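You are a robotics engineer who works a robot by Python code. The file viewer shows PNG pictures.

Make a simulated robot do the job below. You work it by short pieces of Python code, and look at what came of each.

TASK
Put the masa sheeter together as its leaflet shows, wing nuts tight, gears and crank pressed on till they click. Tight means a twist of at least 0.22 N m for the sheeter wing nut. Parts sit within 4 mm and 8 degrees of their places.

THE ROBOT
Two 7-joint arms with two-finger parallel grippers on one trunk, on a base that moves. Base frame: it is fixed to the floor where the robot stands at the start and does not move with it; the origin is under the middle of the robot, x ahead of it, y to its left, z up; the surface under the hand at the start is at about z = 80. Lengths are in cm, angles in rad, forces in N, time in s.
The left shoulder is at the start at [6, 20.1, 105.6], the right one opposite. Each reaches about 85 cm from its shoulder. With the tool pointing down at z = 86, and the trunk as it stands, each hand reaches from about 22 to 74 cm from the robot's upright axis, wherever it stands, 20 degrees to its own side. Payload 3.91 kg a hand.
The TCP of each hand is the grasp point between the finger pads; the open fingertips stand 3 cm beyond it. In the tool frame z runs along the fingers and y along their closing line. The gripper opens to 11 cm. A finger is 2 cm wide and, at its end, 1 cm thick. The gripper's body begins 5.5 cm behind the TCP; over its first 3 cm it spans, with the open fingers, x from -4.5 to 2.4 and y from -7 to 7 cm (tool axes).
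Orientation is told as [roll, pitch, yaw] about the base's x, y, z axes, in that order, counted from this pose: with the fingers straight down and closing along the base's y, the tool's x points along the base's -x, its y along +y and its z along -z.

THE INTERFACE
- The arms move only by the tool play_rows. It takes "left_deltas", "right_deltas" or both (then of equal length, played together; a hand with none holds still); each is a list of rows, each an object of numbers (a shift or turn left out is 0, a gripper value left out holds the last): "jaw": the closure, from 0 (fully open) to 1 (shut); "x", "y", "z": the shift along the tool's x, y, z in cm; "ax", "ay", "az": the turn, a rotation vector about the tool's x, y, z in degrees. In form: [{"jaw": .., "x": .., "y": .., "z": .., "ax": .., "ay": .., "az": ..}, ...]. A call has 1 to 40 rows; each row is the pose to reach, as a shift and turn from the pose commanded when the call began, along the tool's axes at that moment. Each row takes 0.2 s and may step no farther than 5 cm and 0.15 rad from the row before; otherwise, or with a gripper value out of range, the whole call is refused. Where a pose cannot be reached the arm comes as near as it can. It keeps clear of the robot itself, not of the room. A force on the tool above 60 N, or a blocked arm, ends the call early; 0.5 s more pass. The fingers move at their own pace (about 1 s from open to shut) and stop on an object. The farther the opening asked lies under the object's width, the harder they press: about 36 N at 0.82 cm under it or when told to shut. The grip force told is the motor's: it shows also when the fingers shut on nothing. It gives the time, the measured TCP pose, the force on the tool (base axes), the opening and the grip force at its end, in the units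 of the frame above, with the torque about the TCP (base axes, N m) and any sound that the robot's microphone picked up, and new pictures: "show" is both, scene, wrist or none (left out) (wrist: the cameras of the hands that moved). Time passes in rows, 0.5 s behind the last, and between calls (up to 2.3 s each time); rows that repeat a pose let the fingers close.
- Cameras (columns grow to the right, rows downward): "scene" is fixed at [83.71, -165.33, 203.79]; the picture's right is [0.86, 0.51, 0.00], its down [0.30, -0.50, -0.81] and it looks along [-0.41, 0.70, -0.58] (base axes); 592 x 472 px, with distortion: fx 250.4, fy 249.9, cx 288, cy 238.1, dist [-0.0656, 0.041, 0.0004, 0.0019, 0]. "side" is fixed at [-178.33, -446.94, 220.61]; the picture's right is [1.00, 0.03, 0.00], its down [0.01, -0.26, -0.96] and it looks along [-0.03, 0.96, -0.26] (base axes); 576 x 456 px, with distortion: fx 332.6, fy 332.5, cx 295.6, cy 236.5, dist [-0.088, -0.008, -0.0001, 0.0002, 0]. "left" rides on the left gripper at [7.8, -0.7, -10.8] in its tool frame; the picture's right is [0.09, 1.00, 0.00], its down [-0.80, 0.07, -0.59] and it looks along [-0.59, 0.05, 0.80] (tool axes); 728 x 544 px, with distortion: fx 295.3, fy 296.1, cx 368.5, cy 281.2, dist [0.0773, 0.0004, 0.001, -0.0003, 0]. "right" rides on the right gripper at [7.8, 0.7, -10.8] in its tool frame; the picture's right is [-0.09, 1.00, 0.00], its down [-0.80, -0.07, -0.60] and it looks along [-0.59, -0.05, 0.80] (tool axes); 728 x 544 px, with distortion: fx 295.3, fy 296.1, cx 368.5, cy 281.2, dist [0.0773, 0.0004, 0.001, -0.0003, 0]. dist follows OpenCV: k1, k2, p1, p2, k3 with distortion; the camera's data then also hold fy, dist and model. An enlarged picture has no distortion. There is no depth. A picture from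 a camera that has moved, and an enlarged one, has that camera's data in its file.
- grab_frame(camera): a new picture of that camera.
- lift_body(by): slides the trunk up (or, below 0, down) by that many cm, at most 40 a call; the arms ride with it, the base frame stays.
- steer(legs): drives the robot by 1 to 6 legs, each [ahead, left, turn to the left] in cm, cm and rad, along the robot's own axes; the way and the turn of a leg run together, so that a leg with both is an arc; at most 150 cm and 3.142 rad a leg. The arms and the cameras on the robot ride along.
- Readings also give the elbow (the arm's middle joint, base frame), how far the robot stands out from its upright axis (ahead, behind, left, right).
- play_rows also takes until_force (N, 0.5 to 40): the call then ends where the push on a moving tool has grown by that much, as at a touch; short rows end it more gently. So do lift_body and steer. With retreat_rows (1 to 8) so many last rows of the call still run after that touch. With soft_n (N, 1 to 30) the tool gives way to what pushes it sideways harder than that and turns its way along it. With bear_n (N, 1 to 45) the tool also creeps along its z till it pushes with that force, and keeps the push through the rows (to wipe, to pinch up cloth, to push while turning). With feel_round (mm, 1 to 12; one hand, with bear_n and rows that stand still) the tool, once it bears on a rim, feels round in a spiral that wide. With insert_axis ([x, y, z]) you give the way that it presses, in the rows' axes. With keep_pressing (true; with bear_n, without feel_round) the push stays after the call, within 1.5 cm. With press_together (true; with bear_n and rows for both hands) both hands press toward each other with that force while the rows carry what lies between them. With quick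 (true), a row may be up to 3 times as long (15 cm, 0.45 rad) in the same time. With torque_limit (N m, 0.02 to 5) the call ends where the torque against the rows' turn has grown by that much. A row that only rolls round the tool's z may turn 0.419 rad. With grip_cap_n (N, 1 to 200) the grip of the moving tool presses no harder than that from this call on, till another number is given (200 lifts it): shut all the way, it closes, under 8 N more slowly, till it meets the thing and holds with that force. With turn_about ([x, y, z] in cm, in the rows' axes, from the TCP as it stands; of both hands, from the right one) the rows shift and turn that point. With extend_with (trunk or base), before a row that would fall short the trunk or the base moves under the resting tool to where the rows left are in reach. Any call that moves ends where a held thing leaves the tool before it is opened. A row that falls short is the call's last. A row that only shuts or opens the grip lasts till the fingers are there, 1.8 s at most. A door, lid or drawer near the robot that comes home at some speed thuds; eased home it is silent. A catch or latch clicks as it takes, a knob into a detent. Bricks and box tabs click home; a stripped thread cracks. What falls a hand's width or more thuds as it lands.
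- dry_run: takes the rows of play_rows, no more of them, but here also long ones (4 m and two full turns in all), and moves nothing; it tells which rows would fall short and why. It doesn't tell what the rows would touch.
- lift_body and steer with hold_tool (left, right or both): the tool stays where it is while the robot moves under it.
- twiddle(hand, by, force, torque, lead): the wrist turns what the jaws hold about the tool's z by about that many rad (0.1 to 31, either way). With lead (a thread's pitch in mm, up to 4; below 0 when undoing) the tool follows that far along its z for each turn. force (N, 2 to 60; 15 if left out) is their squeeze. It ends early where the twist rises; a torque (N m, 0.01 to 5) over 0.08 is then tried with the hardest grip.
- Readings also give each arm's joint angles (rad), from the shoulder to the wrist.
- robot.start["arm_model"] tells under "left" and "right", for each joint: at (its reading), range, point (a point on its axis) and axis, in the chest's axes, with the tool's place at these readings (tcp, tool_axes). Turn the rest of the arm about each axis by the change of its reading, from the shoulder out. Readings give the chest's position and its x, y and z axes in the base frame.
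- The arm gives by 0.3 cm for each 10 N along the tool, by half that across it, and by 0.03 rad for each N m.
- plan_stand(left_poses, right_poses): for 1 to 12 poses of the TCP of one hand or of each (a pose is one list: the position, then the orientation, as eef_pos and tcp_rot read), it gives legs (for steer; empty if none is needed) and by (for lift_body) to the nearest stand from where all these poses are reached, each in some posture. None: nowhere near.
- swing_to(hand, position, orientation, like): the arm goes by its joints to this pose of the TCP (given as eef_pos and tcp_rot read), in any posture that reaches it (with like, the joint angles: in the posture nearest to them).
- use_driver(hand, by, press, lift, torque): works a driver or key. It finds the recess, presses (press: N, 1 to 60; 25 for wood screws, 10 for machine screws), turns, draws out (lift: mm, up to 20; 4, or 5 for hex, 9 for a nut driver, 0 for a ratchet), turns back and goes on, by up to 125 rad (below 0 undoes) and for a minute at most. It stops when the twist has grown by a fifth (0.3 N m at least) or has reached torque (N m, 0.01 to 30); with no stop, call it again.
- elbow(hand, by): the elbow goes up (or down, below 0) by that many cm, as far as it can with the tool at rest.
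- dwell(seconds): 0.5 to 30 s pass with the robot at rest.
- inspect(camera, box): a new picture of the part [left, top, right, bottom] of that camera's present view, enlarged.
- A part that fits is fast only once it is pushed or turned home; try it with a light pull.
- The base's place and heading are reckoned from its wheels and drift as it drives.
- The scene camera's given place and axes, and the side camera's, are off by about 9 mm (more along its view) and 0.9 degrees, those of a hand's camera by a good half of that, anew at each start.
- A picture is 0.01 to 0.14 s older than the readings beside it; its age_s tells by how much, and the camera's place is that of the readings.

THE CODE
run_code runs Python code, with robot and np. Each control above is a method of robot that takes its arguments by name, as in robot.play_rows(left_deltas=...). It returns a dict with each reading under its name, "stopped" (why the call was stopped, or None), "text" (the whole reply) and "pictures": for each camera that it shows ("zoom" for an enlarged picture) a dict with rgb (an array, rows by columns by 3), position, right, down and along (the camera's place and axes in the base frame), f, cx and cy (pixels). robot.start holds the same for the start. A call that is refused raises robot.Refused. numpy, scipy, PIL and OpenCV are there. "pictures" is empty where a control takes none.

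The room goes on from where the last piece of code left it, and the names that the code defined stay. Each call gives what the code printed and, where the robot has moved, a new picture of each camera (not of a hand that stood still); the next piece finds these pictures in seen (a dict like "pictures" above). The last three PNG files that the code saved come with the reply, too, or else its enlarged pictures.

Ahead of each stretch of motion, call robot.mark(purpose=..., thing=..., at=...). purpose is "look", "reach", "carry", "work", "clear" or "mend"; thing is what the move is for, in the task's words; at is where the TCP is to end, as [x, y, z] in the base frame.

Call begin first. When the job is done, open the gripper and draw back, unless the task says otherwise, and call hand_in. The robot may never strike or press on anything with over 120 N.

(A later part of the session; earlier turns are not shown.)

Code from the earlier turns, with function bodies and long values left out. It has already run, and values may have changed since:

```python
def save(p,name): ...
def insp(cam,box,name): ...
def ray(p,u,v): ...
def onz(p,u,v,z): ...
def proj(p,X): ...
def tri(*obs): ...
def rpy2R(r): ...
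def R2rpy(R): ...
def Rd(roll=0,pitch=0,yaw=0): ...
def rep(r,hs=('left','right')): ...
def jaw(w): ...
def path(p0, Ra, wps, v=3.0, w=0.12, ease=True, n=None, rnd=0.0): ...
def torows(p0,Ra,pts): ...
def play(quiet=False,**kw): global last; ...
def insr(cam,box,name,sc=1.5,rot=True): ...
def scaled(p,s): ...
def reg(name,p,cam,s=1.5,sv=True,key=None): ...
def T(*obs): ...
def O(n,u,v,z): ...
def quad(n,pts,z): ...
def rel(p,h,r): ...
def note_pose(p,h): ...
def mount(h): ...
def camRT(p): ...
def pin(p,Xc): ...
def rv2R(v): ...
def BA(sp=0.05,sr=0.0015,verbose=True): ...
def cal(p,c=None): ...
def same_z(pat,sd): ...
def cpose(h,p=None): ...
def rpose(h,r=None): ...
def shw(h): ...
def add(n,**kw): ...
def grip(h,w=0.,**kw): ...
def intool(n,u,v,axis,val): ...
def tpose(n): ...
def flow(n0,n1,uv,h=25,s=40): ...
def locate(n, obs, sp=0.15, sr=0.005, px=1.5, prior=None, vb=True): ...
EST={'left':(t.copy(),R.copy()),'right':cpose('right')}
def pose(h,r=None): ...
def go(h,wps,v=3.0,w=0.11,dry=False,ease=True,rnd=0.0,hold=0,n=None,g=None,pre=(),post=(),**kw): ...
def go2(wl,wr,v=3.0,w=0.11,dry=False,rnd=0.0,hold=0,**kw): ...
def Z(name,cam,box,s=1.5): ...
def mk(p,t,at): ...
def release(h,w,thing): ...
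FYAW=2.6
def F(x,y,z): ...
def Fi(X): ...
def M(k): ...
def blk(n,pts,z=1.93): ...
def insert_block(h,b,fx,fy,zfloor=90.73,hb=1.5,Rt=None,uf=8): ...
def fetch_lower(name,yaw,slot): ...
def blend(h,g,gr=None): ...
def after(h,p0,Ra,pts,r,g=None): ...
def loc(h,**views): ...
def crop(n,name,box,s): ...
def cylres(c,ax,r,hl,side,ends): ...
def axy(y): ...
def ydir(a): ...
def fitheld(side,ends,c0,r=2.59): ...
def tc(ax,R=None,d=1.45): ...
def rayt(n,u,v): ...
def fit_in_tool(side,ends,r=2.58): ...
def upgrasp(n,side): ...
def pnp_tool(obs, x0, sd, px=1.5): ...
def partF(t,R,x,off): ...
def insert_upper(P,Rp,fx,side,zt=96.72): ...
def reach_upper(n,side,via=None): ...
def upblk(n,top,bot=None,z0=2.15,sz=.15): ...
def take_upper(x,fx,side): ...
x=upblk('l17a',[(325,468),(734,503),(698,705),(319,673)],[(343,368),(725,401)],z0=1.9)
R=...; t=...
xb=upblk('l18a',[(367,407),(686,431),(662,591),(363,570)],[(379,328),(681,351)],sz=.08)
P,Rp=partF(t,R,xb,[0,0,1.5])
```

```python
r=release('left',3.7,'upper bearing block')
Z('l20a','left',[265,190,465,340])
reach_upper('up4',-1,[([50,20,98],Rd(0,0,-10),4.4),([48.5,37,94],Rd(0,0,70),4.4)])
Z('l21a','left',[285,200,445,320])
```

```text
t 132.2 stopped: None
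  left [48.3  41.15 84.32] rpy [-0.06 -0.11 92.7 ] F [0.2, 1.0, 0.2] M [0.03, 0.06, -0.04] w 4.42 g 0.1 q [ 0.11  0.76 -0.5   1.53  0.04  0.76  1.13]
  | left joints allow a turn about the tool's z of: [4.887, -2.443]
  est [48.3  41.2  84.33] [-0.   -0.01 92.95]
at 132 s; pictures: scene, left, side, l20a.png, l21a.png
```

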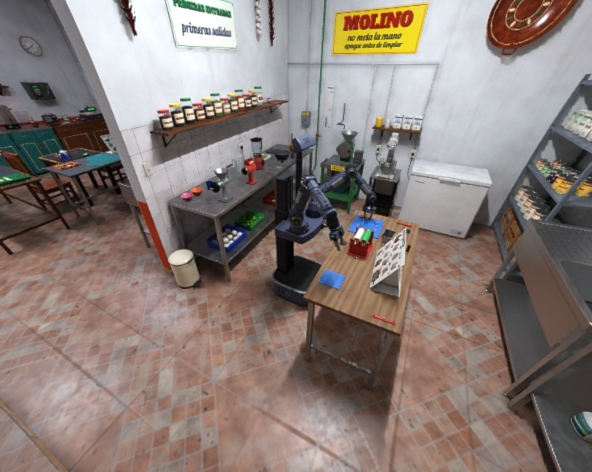

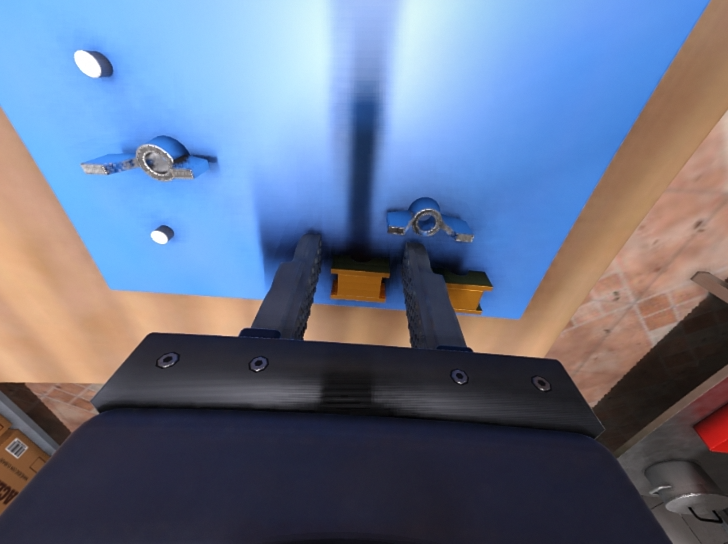

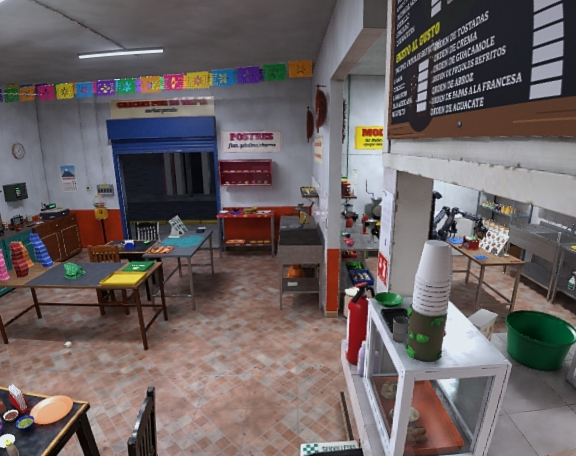

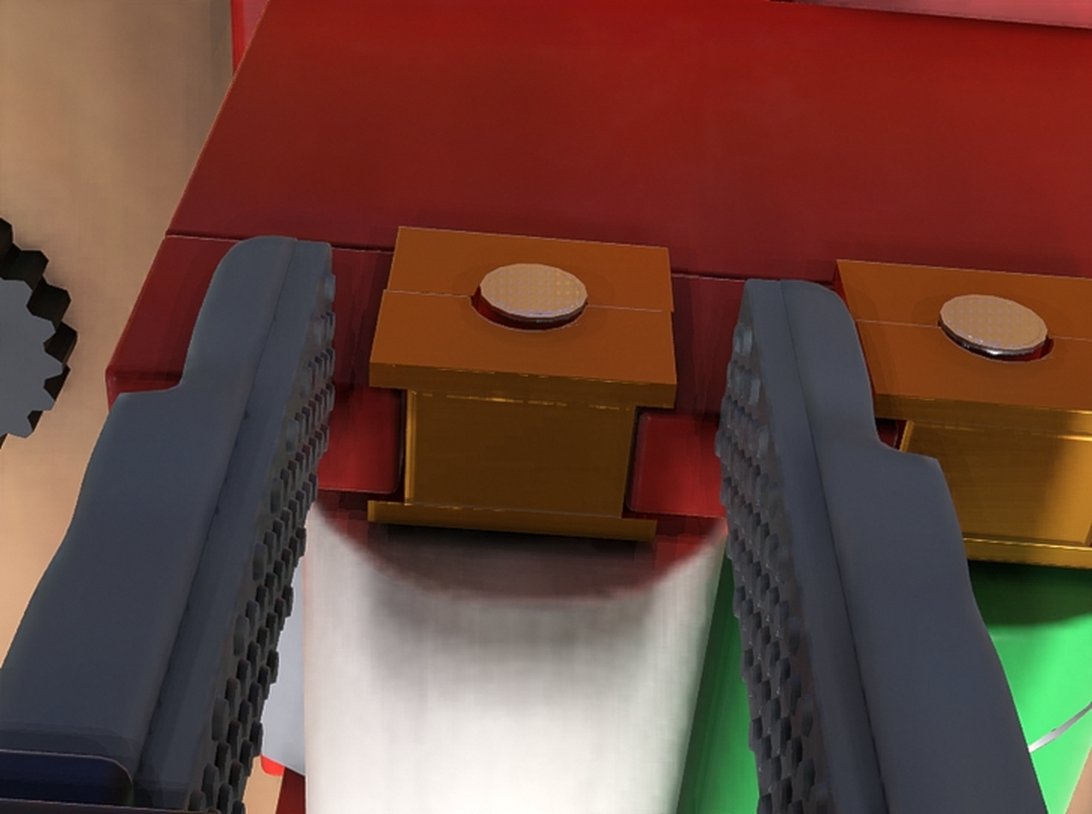

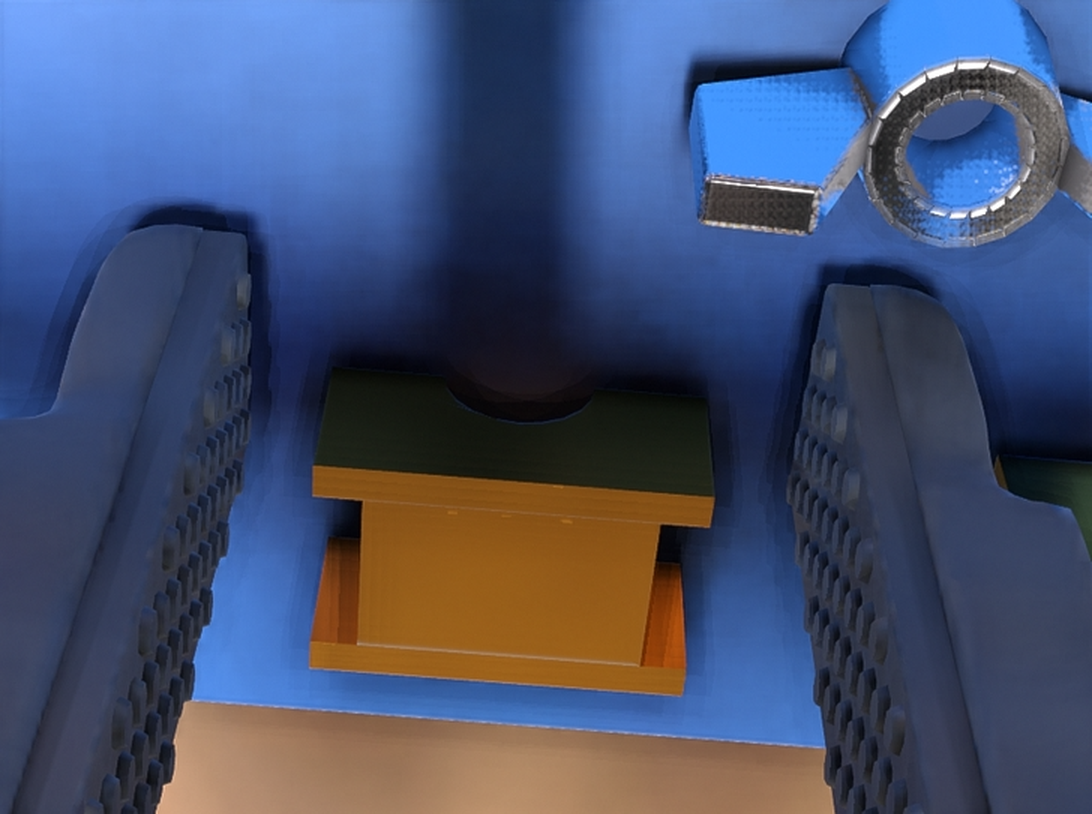

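```python
x=upblk('l21a',[(314,465),(715,496),(682,695),(310,667)],[(331,367),(707,397)],z0=2.1)
Z('l21b','left',[370,180,490,270]);Z('l21c','left',[70,110,230,220])
take_upper(x,2.65,-1)
Z('l22a','left',[265,170,465,340]);Z('l22b','left',[380,130,580,345])
```

```text
part in tool [-1.63 -0.04  2.15] [ 0.18 -0.19 -0.08] res [-0.3 -0.  -0.   0.4  0.2  0.3 -0.2  1.   1.6 -1.  -1.3 -0.8]
w 3.11
25 every row is in reach
t 139.7 stopped: None
  left [ 58.44 -13.92  98.52] rpy [-0.17 -0.06 92.76] F [-1.4, -0.3, 0.1] M [-0.01, -0.01, 0.01] w 3.1 g 20.6 q [-0.69  1.37 -0.39  0.4   0.08  1.58  2.18]
  | left joints allow a turn about the tool's z of: [5.236, -0.873]
  est [ 58.45 -13.99  98.57] [-0.03 -0.01 92.62]
at 140 s; pictures: scene, left, side, l21c.png, l22a.png, l22b.png
```

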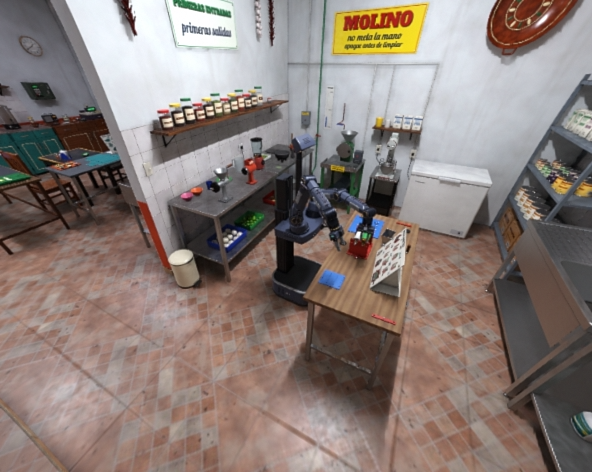

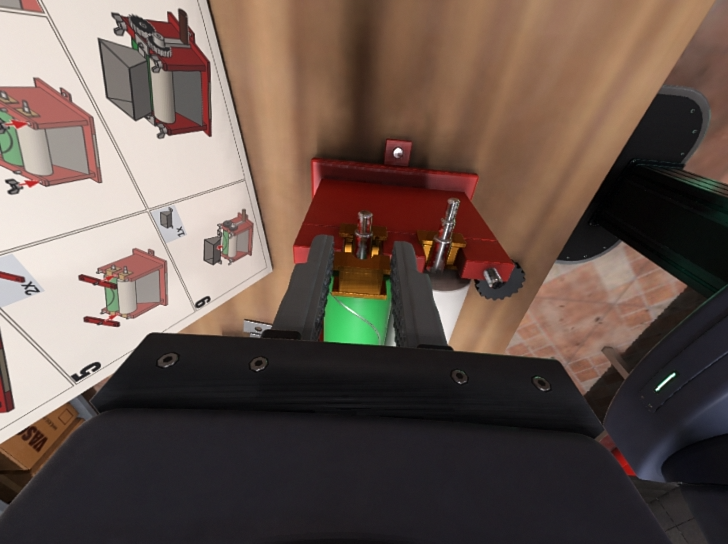

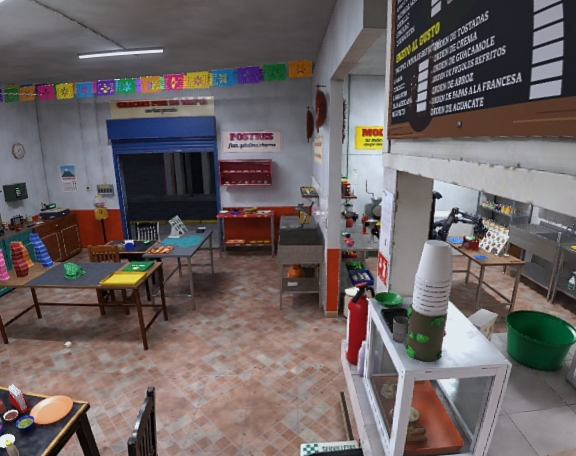

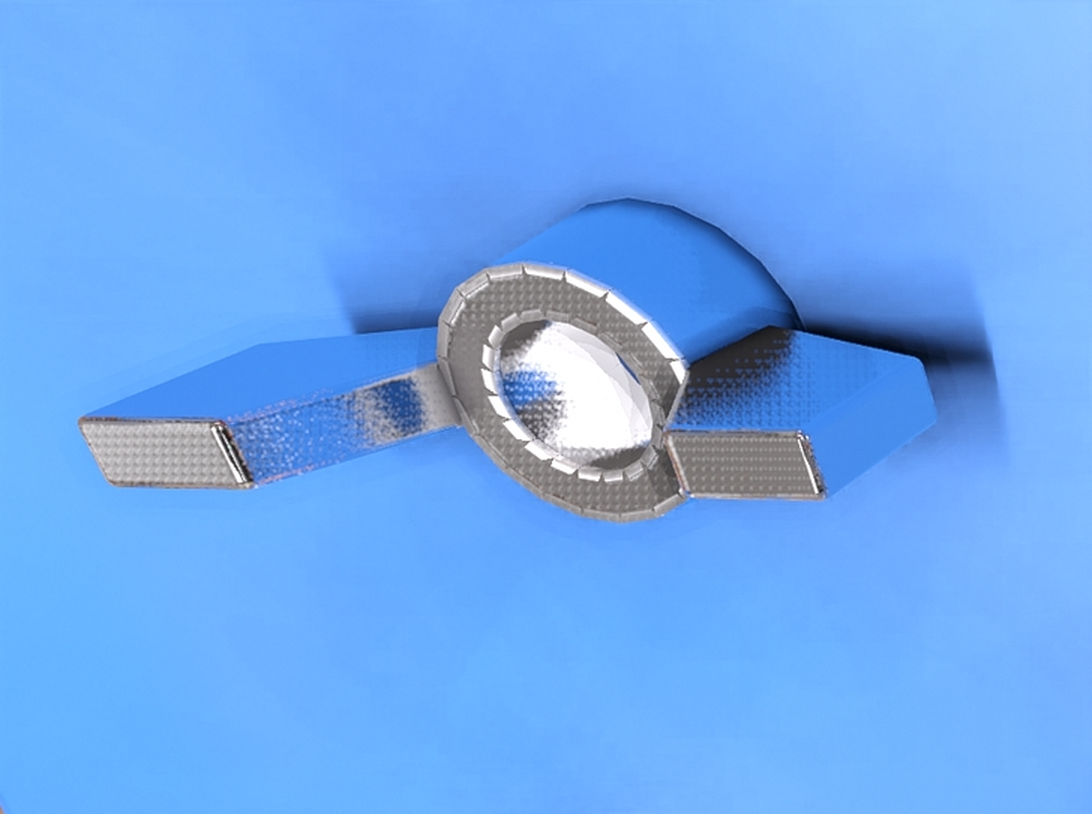

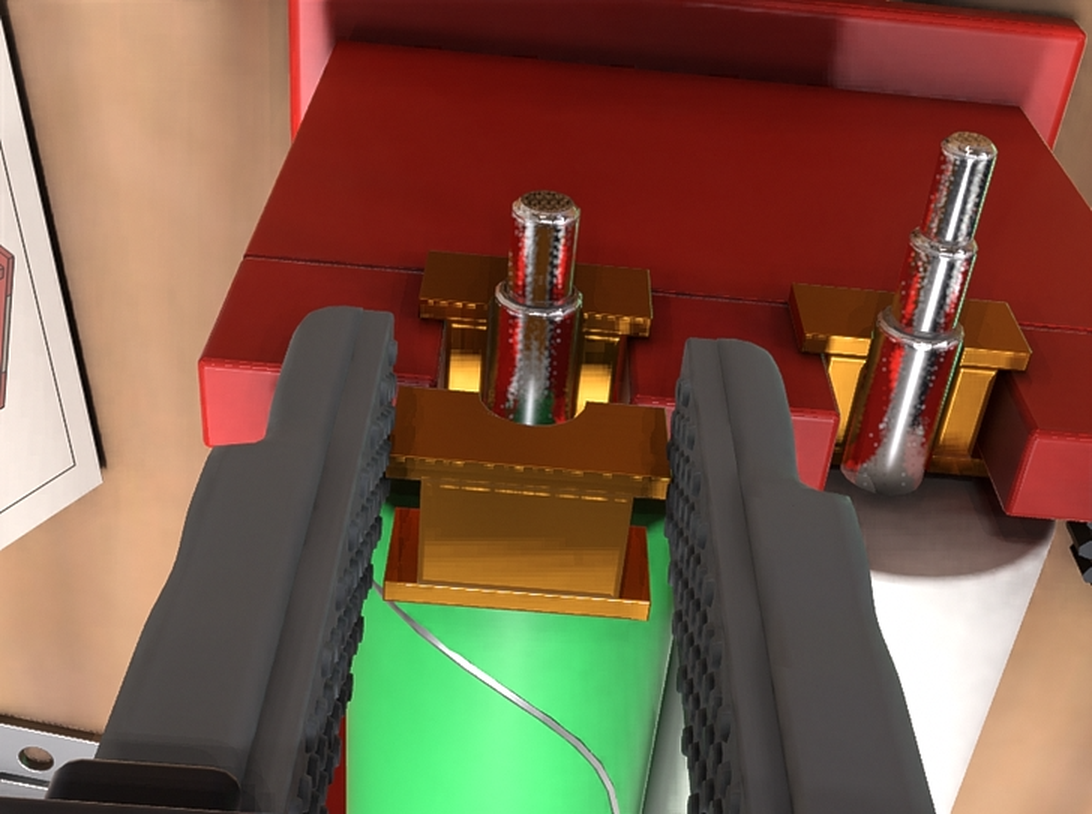

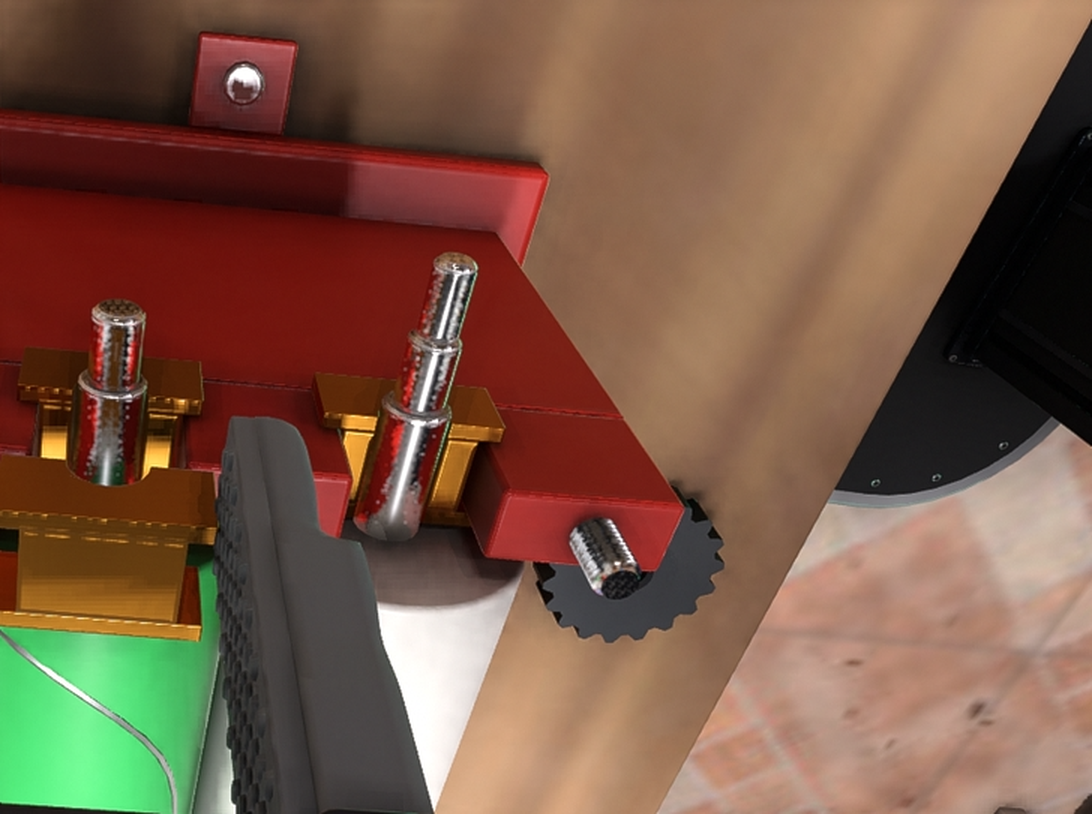

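```python
t,R=loc('left',l22a=dict(Ro6=(202,362),Ri6=(206,443),Ro3=(837,414)),l22b=dict(Ro2=(508,492),Ri2=(484,556),Ro1=(683,507),Ri1=(656,570),sRF=(622,585),boltR=(244,82)))
xb=upblk('l22a',[(387,457),(671,479),(649,619),(384,599)],[(398,387),(666,407)],sz=.08)
P,Rp=partF(t,R,xb,[0,0,1.5])
for nm,uv in dict(fl=(419,299),fr=(652,317),gsh=(539,297),gshL=(496,294),gshR=(582,301),gtip=(546,203),gtL=(513,205),gtR=(580,210),wsh=(920,325),wsh2=(944,240),wtip=(970,145),wtL=(941,148),wtR=(997,152)).items(): print(nm,Fi(O('l22a',*uv,92.2)))
insert_upper(P,Rp,2.65,-1,zt=96.8)
Z('l23a','left',[265,190,465,340])
```

```text
corr [ 0.07 -0.06  0.02] [ 0.21 -0.1  -0.15] res px [-1.4 -2.   0.4  1.1  2.2  1.9 -1.4 -0.   0.8 -0.9  1.2  0.5 -0.5 -0.4 -1.3 -1.  -0.   0.8] 
 tool [ 58.52 -14.13  98.65] [-0.4  -0.25 92.56]
 in frame [  2.65 -10.2   98.65]
part in tool [-1.45  0.    2.2 ] [ 0.08  0.72 -0.34] res [-0.8 -0.1  0.6 -0.4 -0.4  0.5  0.1  1.6  1.5 -1.1 -0.9 -0.3]
part [ 2.68 -8.75 94.96] rpy [-0.48  0.47 92.89]
fl [ 4.31 -9.49 92.2 ]
fr [ 1.11 -9.53 92.2 ]
gsh [ 2.68 -9.68 92.2 ]
gshL [ 3.27 -9.67 92.2 ]
gshR [ 2.09 -9.68 92.2 ]
gtip [  2.7  -11.05  92.2 ]
gtL [  3.13 -10.98  92.2 ]
gtR [  2.25 -11.    92.2 ]
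wsh [-2.56 -9.78 92.2 ]
wsh2 [ -2.57 -11.05  92.2 ]
wtip [ -2.57 -12.36  92.2 ]
wtL [ -2.21 -12.29  92.2 ]
wtR [ -2.93 -12.31  92.2 ]
stopped None z 96.89 F [0.0, -2.2, 2.7]
at 142 s; pictures: scene, left, side, l23a.png
```

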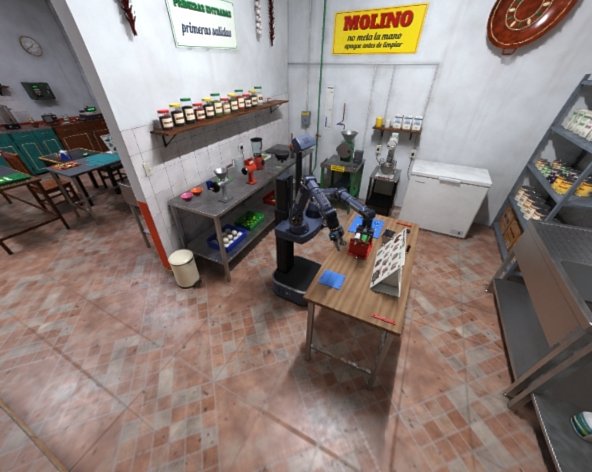

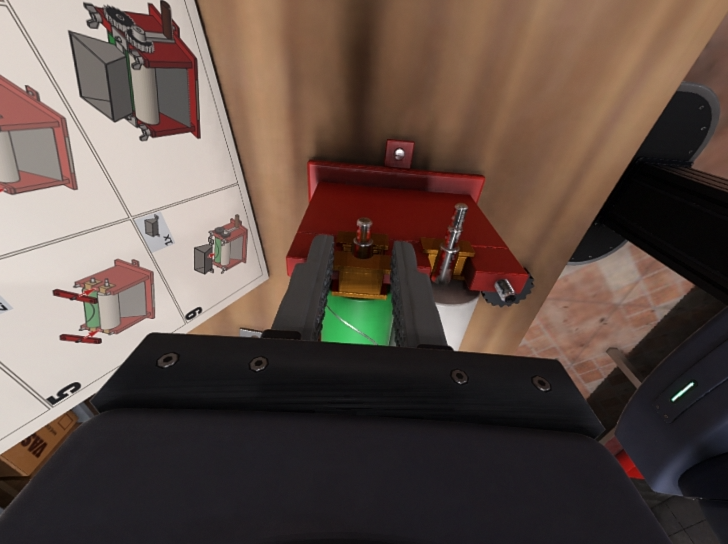

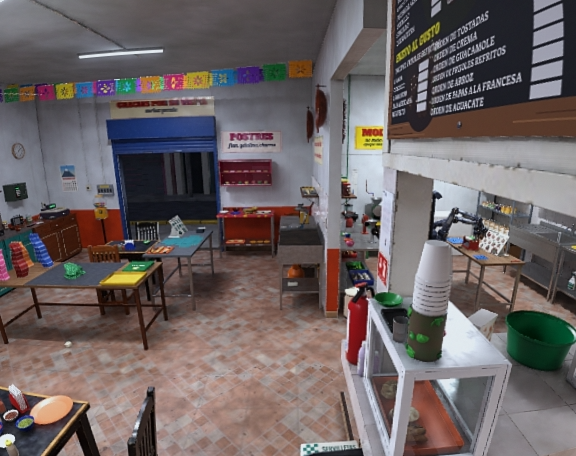

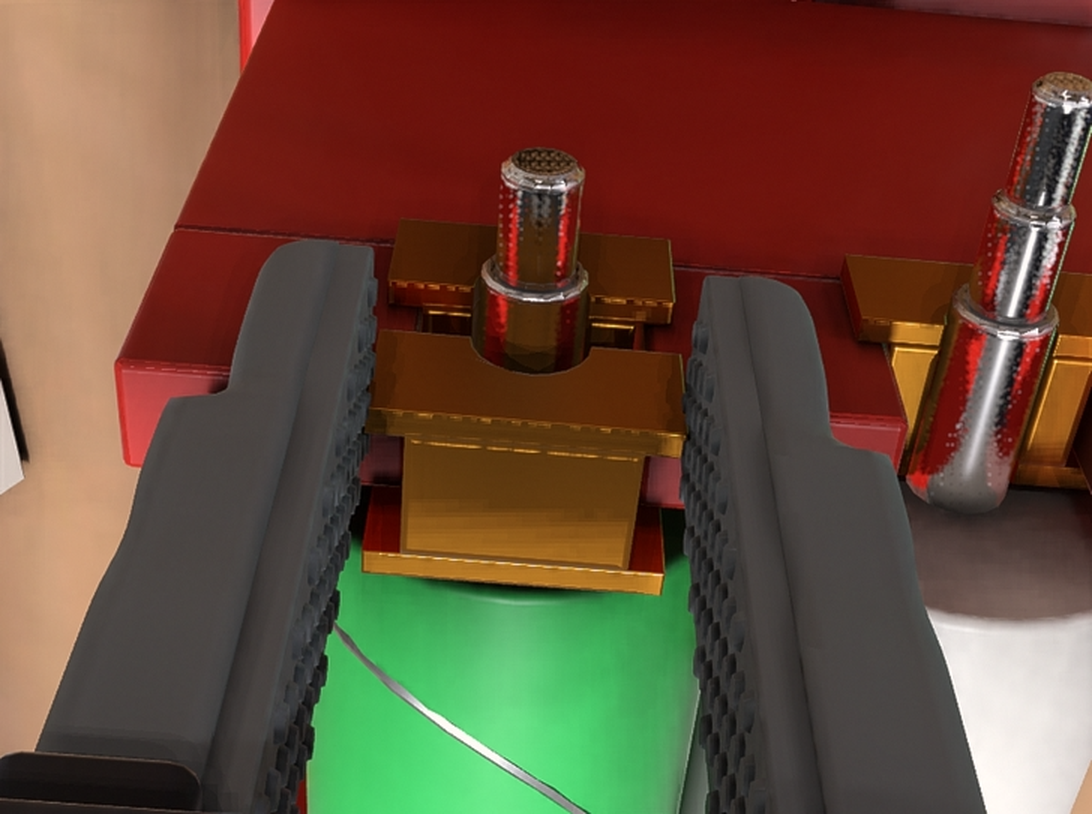

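```python
r=release('left',3.7,'upper bearing block')
Z('l24a','left',[265,190,465,340])
t,R=EST['left']
reach_upper('up3',-1,[(t+[-1,4,4],R,4.5),([47,22,100.3],R,4.5)])
Z('l25a','left',[285,200,445,320])
```

```text
t 148.4 stopped: None
  left [42.34 41.38 84.47] rpy [ 0.23  0.11 92.7 ] F [-0.1, 0.1, 0.4] M [-0.03, -0.02, 0.0] w 4.49 g 0.0 q [ 0.12  0.65 -0.53  1.74  0.02  0.65  1.07]
  | left joints allow a turn about the tool's z of: [4.887, -2.793]
  est [42.41 41.31 84.46] [ 0.02  0.02 92.62]
at 148 s; pictures: scene, left, side, l24a.png, l25a.png
```

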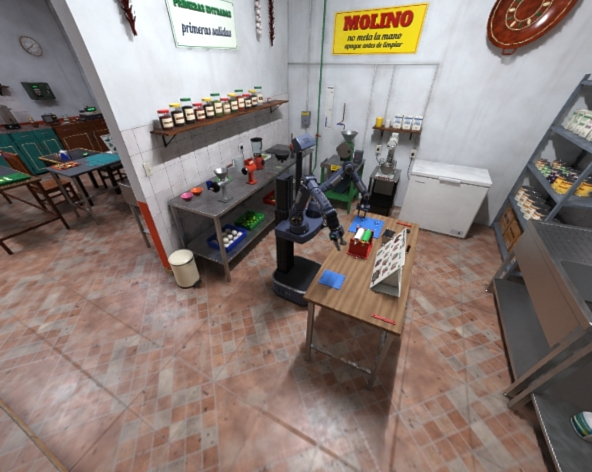

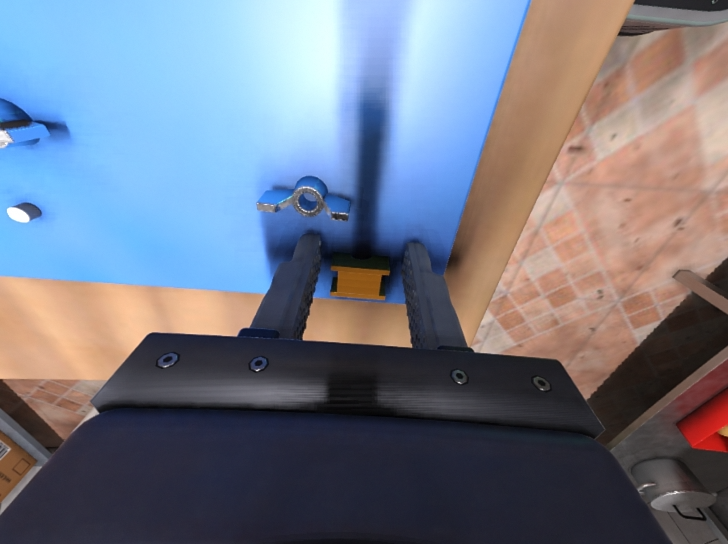

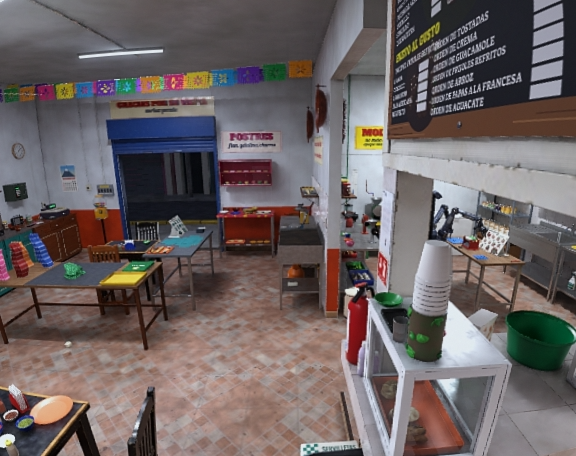

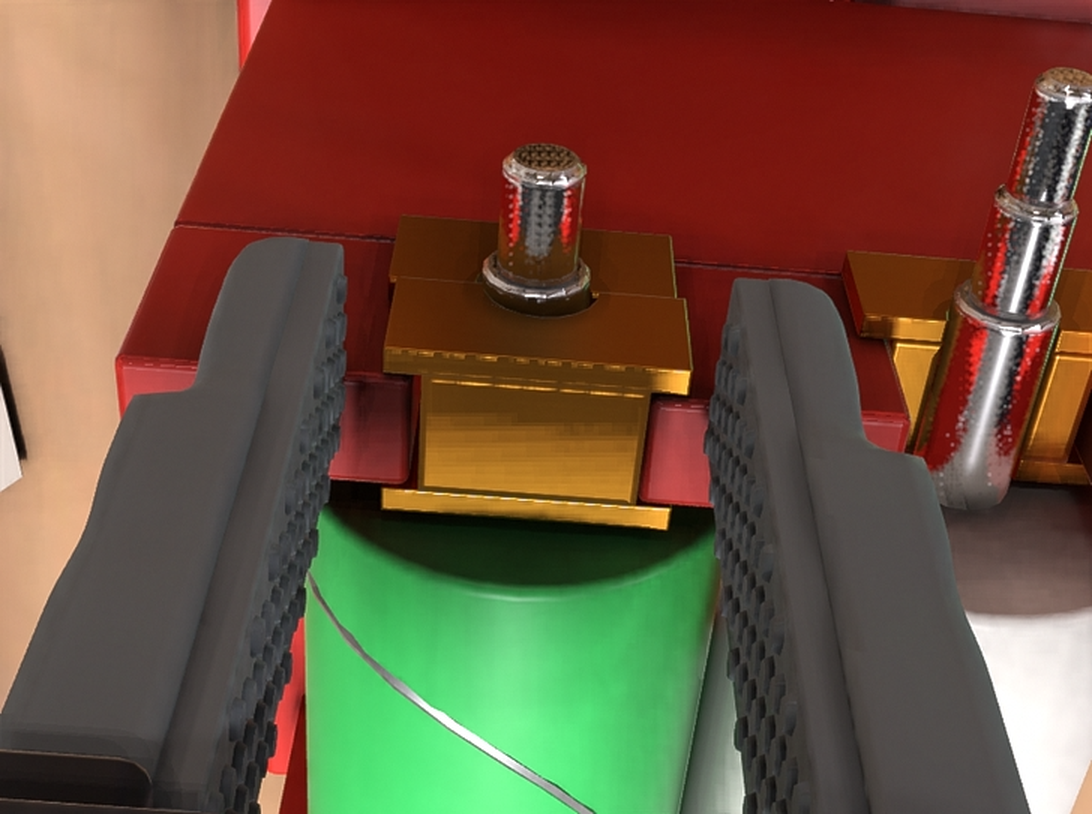

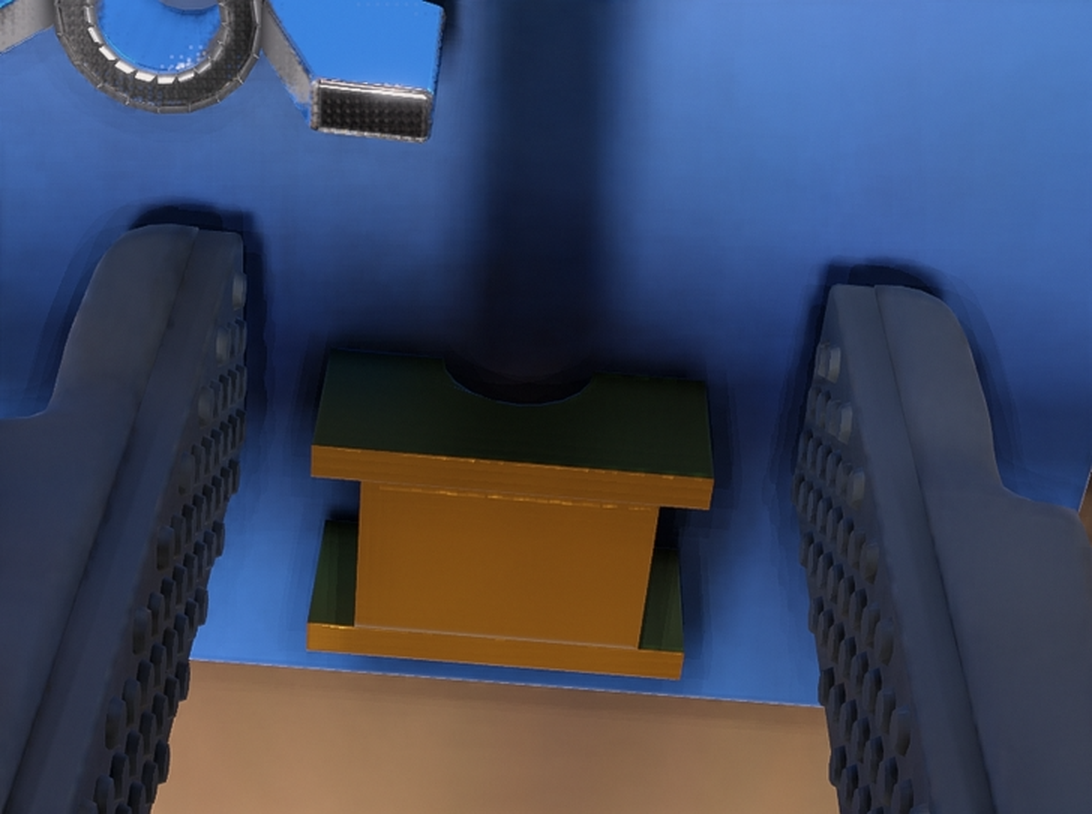

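```python
x=upblk('l25a',[(312,445),(714,478),(681,680),(307,650)],[(329,350),(706,381)],z0=2.2)
take_upper(x,-2.65,-1)
Z('l26a','left',[265,170,465,340]);Z('l26b','left',[150,130,350,345])
```

```text
part in tool [-1.48 -0.07  2.19] [ 0.1  -0.63  0.07] res [-0.3  0.3 -0.   0.2 -0.4  0.1 -0.1  1.5  1.9 -1.4 -1.2 -0.8]
w 3.11
25 every row is in reach
t 155.8 stopped: None
  left [ 53.13 -14.11  98.44] rpy [ 0.06 -0.11 92.76] F [0.0, -0.2, -0.2] M [-0.01, 0.03, -0.02] w 3.1 g 21.5 q [-0.82  1.19 -0.41  0.83  0.1   1.37  2.2 ]
  | left joints allow a turn about the tool's z of: [5.585, -0.873]
  est [ 53.15 -14.13  98.5 ] [ 0.02 -0.01 92.63]
at 156 s; pictures: scene, left, side, l26a.png, l26b.png
```

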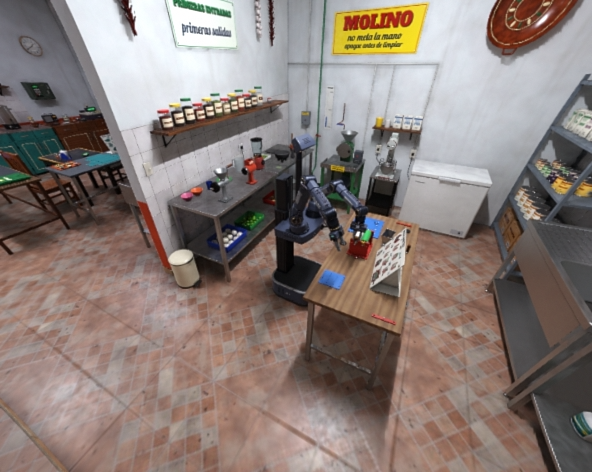

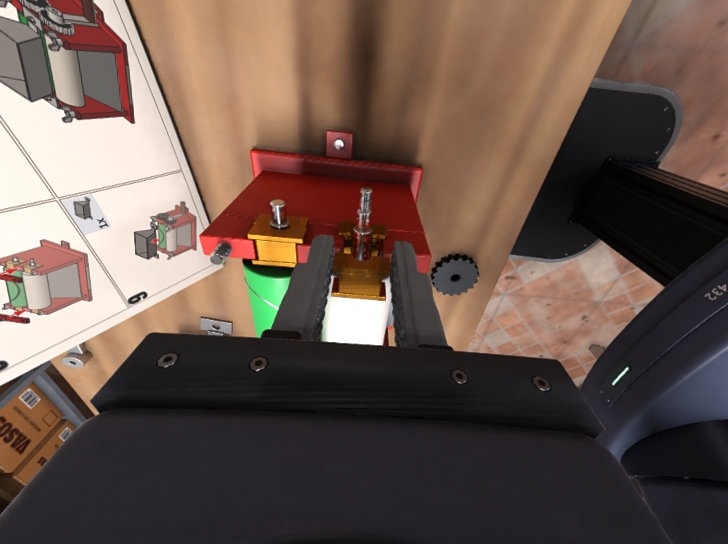

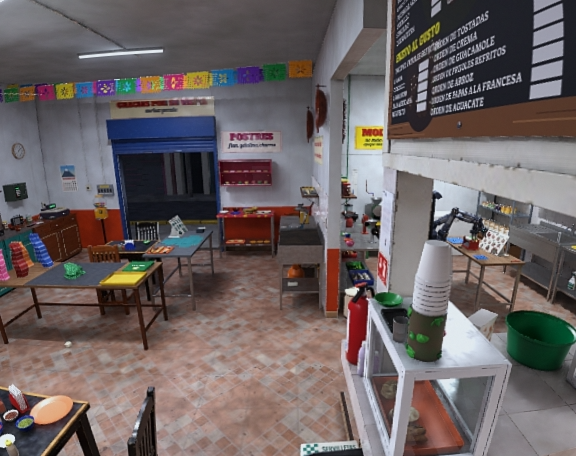

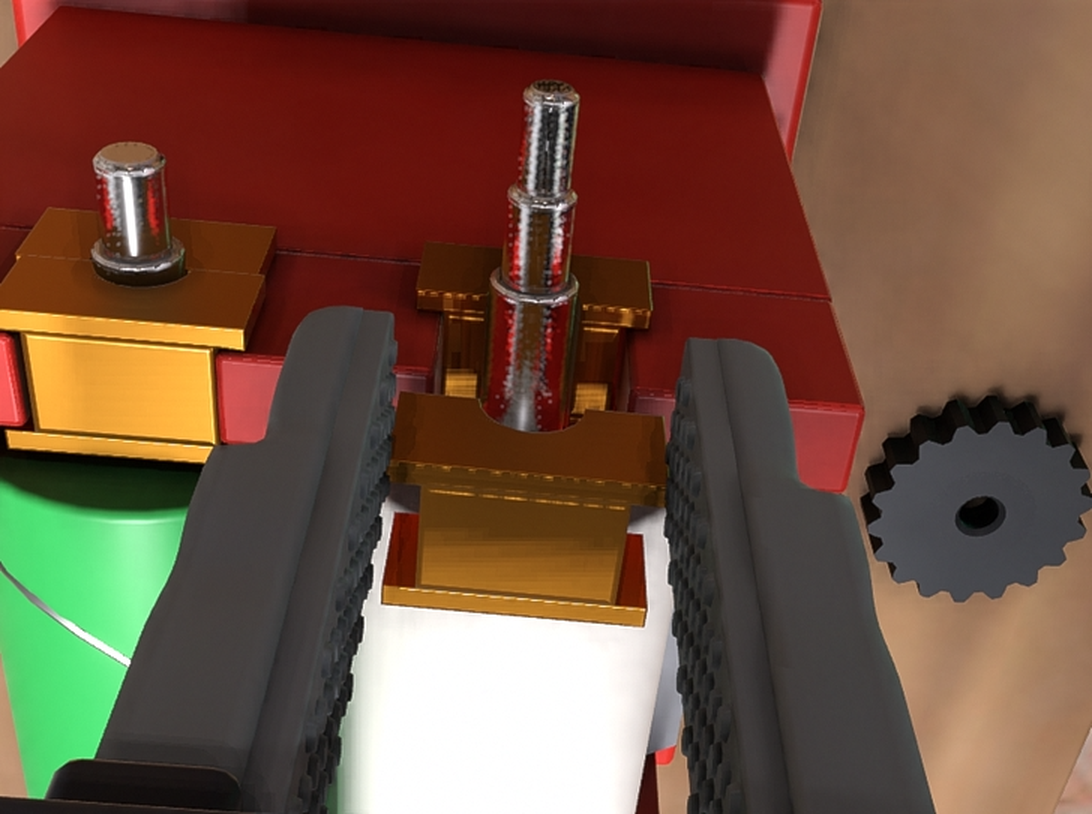

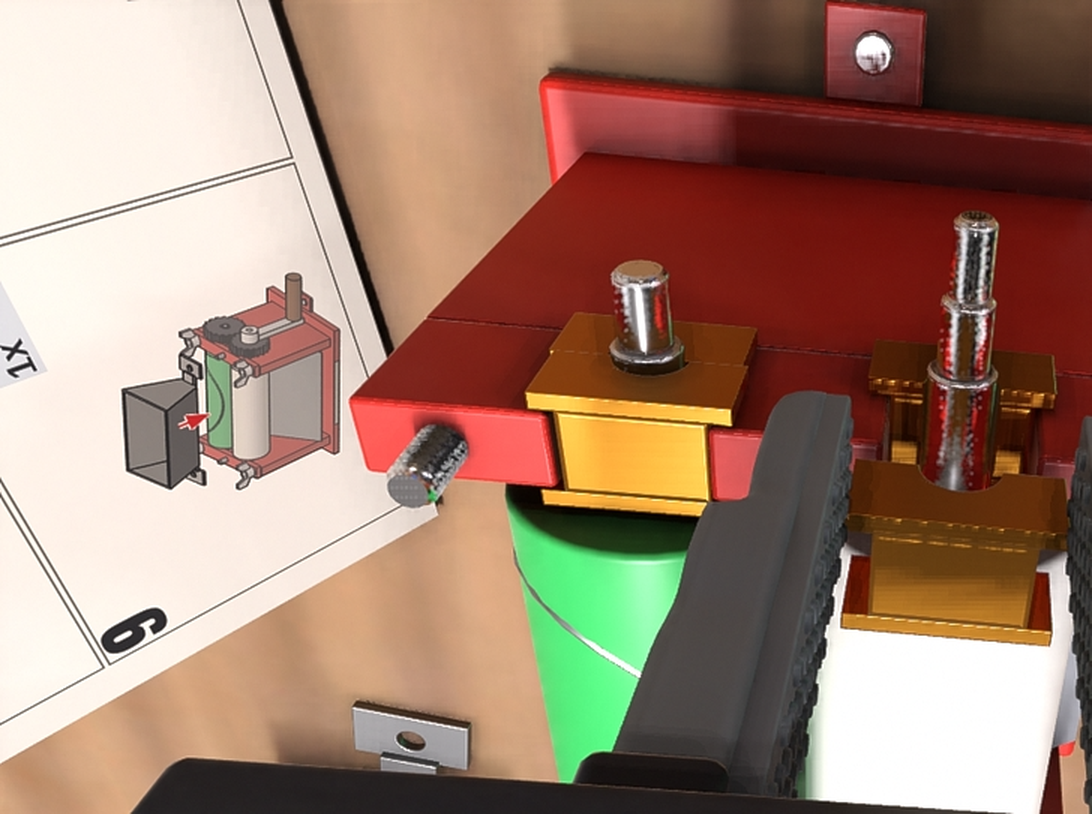

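```python
t,R=loc('left',l26a=dict(Ro1=(863,408),Ri1=(845,491),Ro4=(219,356),Ri4=(222,441)),l26b=dict(Ro6=(352,399),Ri6=(368,469),Ro5=(545,414),Ri5=(554,485),sRB=(407,489),boltR=(873,53)))
xb=upblk('l26a',[(386,461),(668,486),(645,627),(383,602)],[(398,392),(665,415)],sz=.08)
P,Rp=partF(t,R,xb,[0,0,1.5])
for nm,uv in dict(gsh=(138,257),gtip=(129,154),wsh=(535,285),wshL=(491,282),wshR=(579,289),wsh2=(543,194),w2L=(508,194),w2R=(578,198),wtip=(553,88),wtL=(523,93),wtR=(579,96)).items(): print(nm,Fi(O('l26a',*uv,92.2)))
insert_upper(P,Rp,-2.65,-1,zt=96.8)
Z('l27a','left',[265,190,465,340])
```

```text
corr [ 0.06 -0.03  0.01] [ 0.05 -0.13 -0.22] res px [ 1.7  1.3 -1.5  0.  -1.3 -1.9  0.6 -1.1 -2.3 -0.4  0.8  0.1  0.1  1.2  2.  -0.5  0.2  0.9 -0.7  0.6] 
 tool [ 53.22 -14.13  98.49] [ 0.02 -0.05 92.64]
 in frame [-2.65 -9.96 98.49]
part in tool [-1.55 -0.02  2.22] [-0.62  0.35  0.05] res [-0.8 -0.   0.9  0.1  0.  -0.6 -1.1  2.2  2.  -1.2 -1.  -0.3]
part [-2.65 -8.42 94.77] rpy [ 0.63  0.3  92.59]
gsh [ 2.69 -9.62 92.2 ]
gtip [  2.68 -11.05  92.2 ]
wsh [-2.59 -9.73 92.2 ]
wshL [-2.   -9.71 92.2 ]
wshR [-3.19 -9.73 92.2 ]
wsh2 [ -2.59 -11.03  92.2 ]
w2L [ -2.14 -10.98  92.2 ]
w2R [ -3.04 -11.02  92.2 ]
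wtip [ -2.59 -12.42  92.2 ]
wtL [ -2.23 -12.32  92.2 ]
wtR [ -2.92 -12.35  92.2 ]
stopped stopped in row 7 (left hand):  z 96.88 F [-1.5, 0.9, -0.2]
at 158 s; pictures: scene, left, side, l27a.png
```

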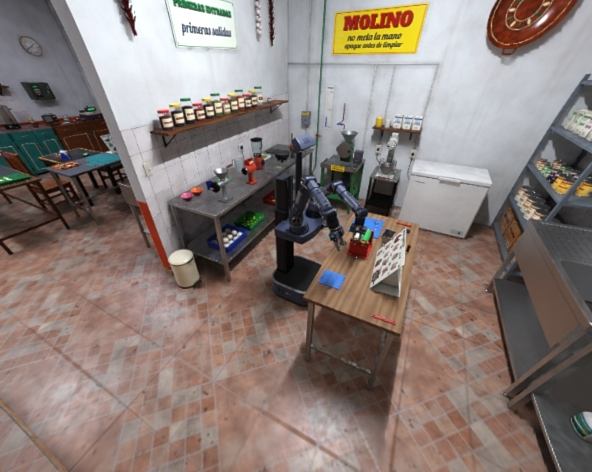

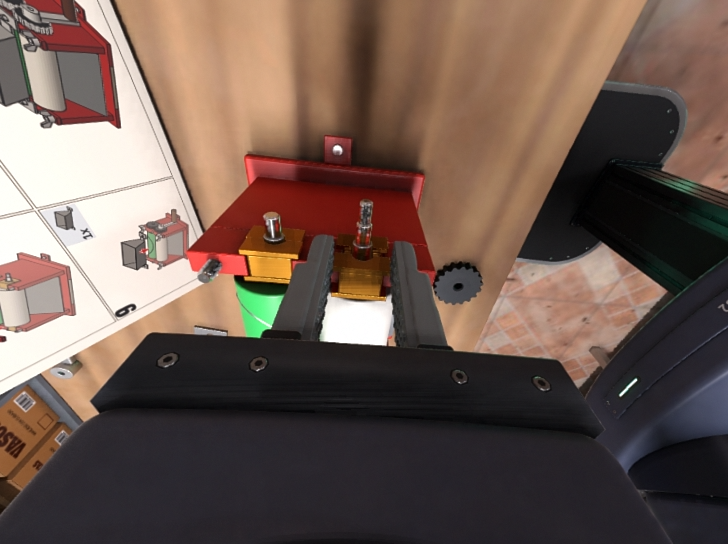

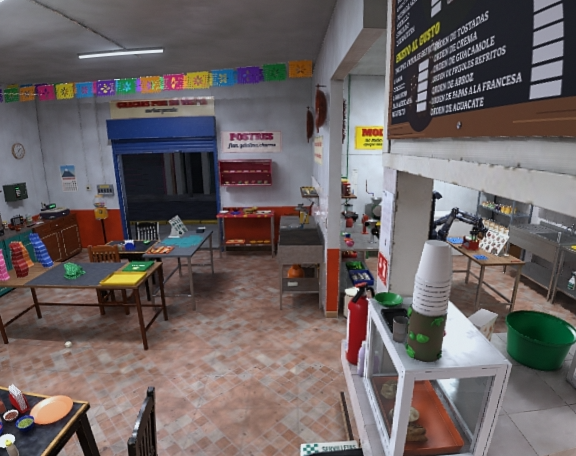

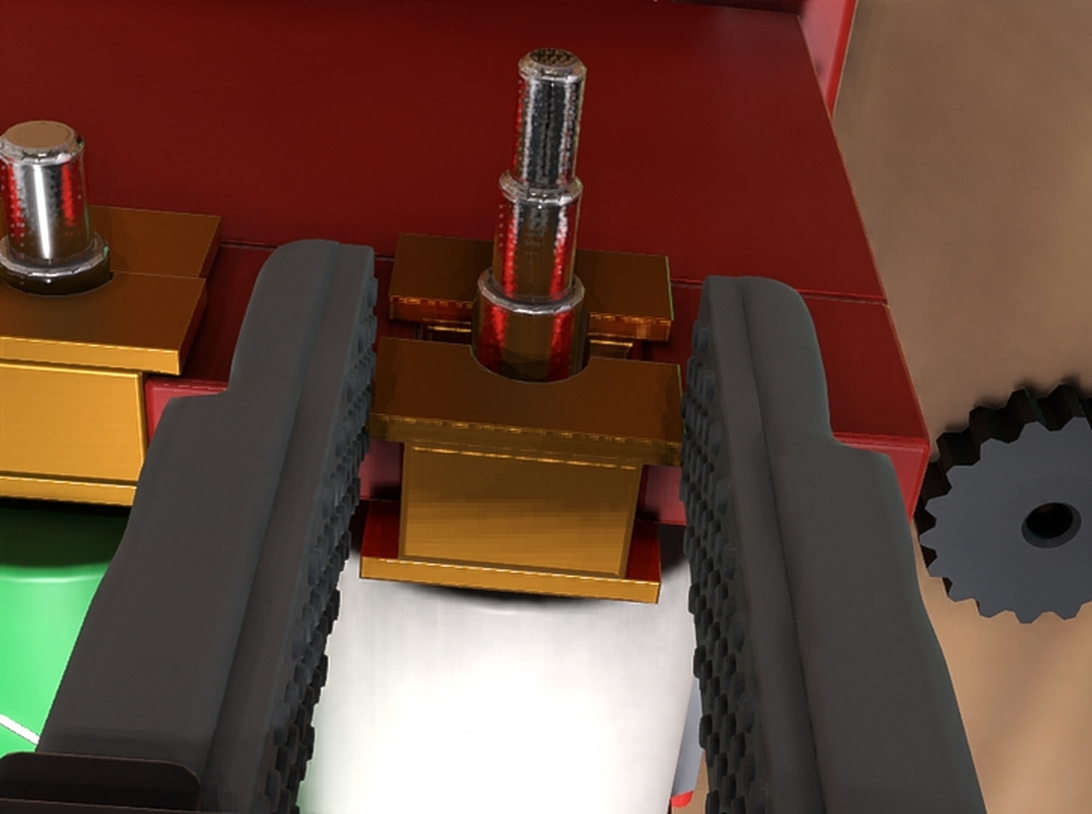

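```python
r=release('left',3.7,'upper bearing block')
Z('l28a','left',[185,170,465,340])
Z('s2','scene',[255,170,425,400]);Z('s3','side',[430,190,540,320])
```

```text
at 159 s; pictures: scene, left, side, l28a.png, s2.png, s3.png
```

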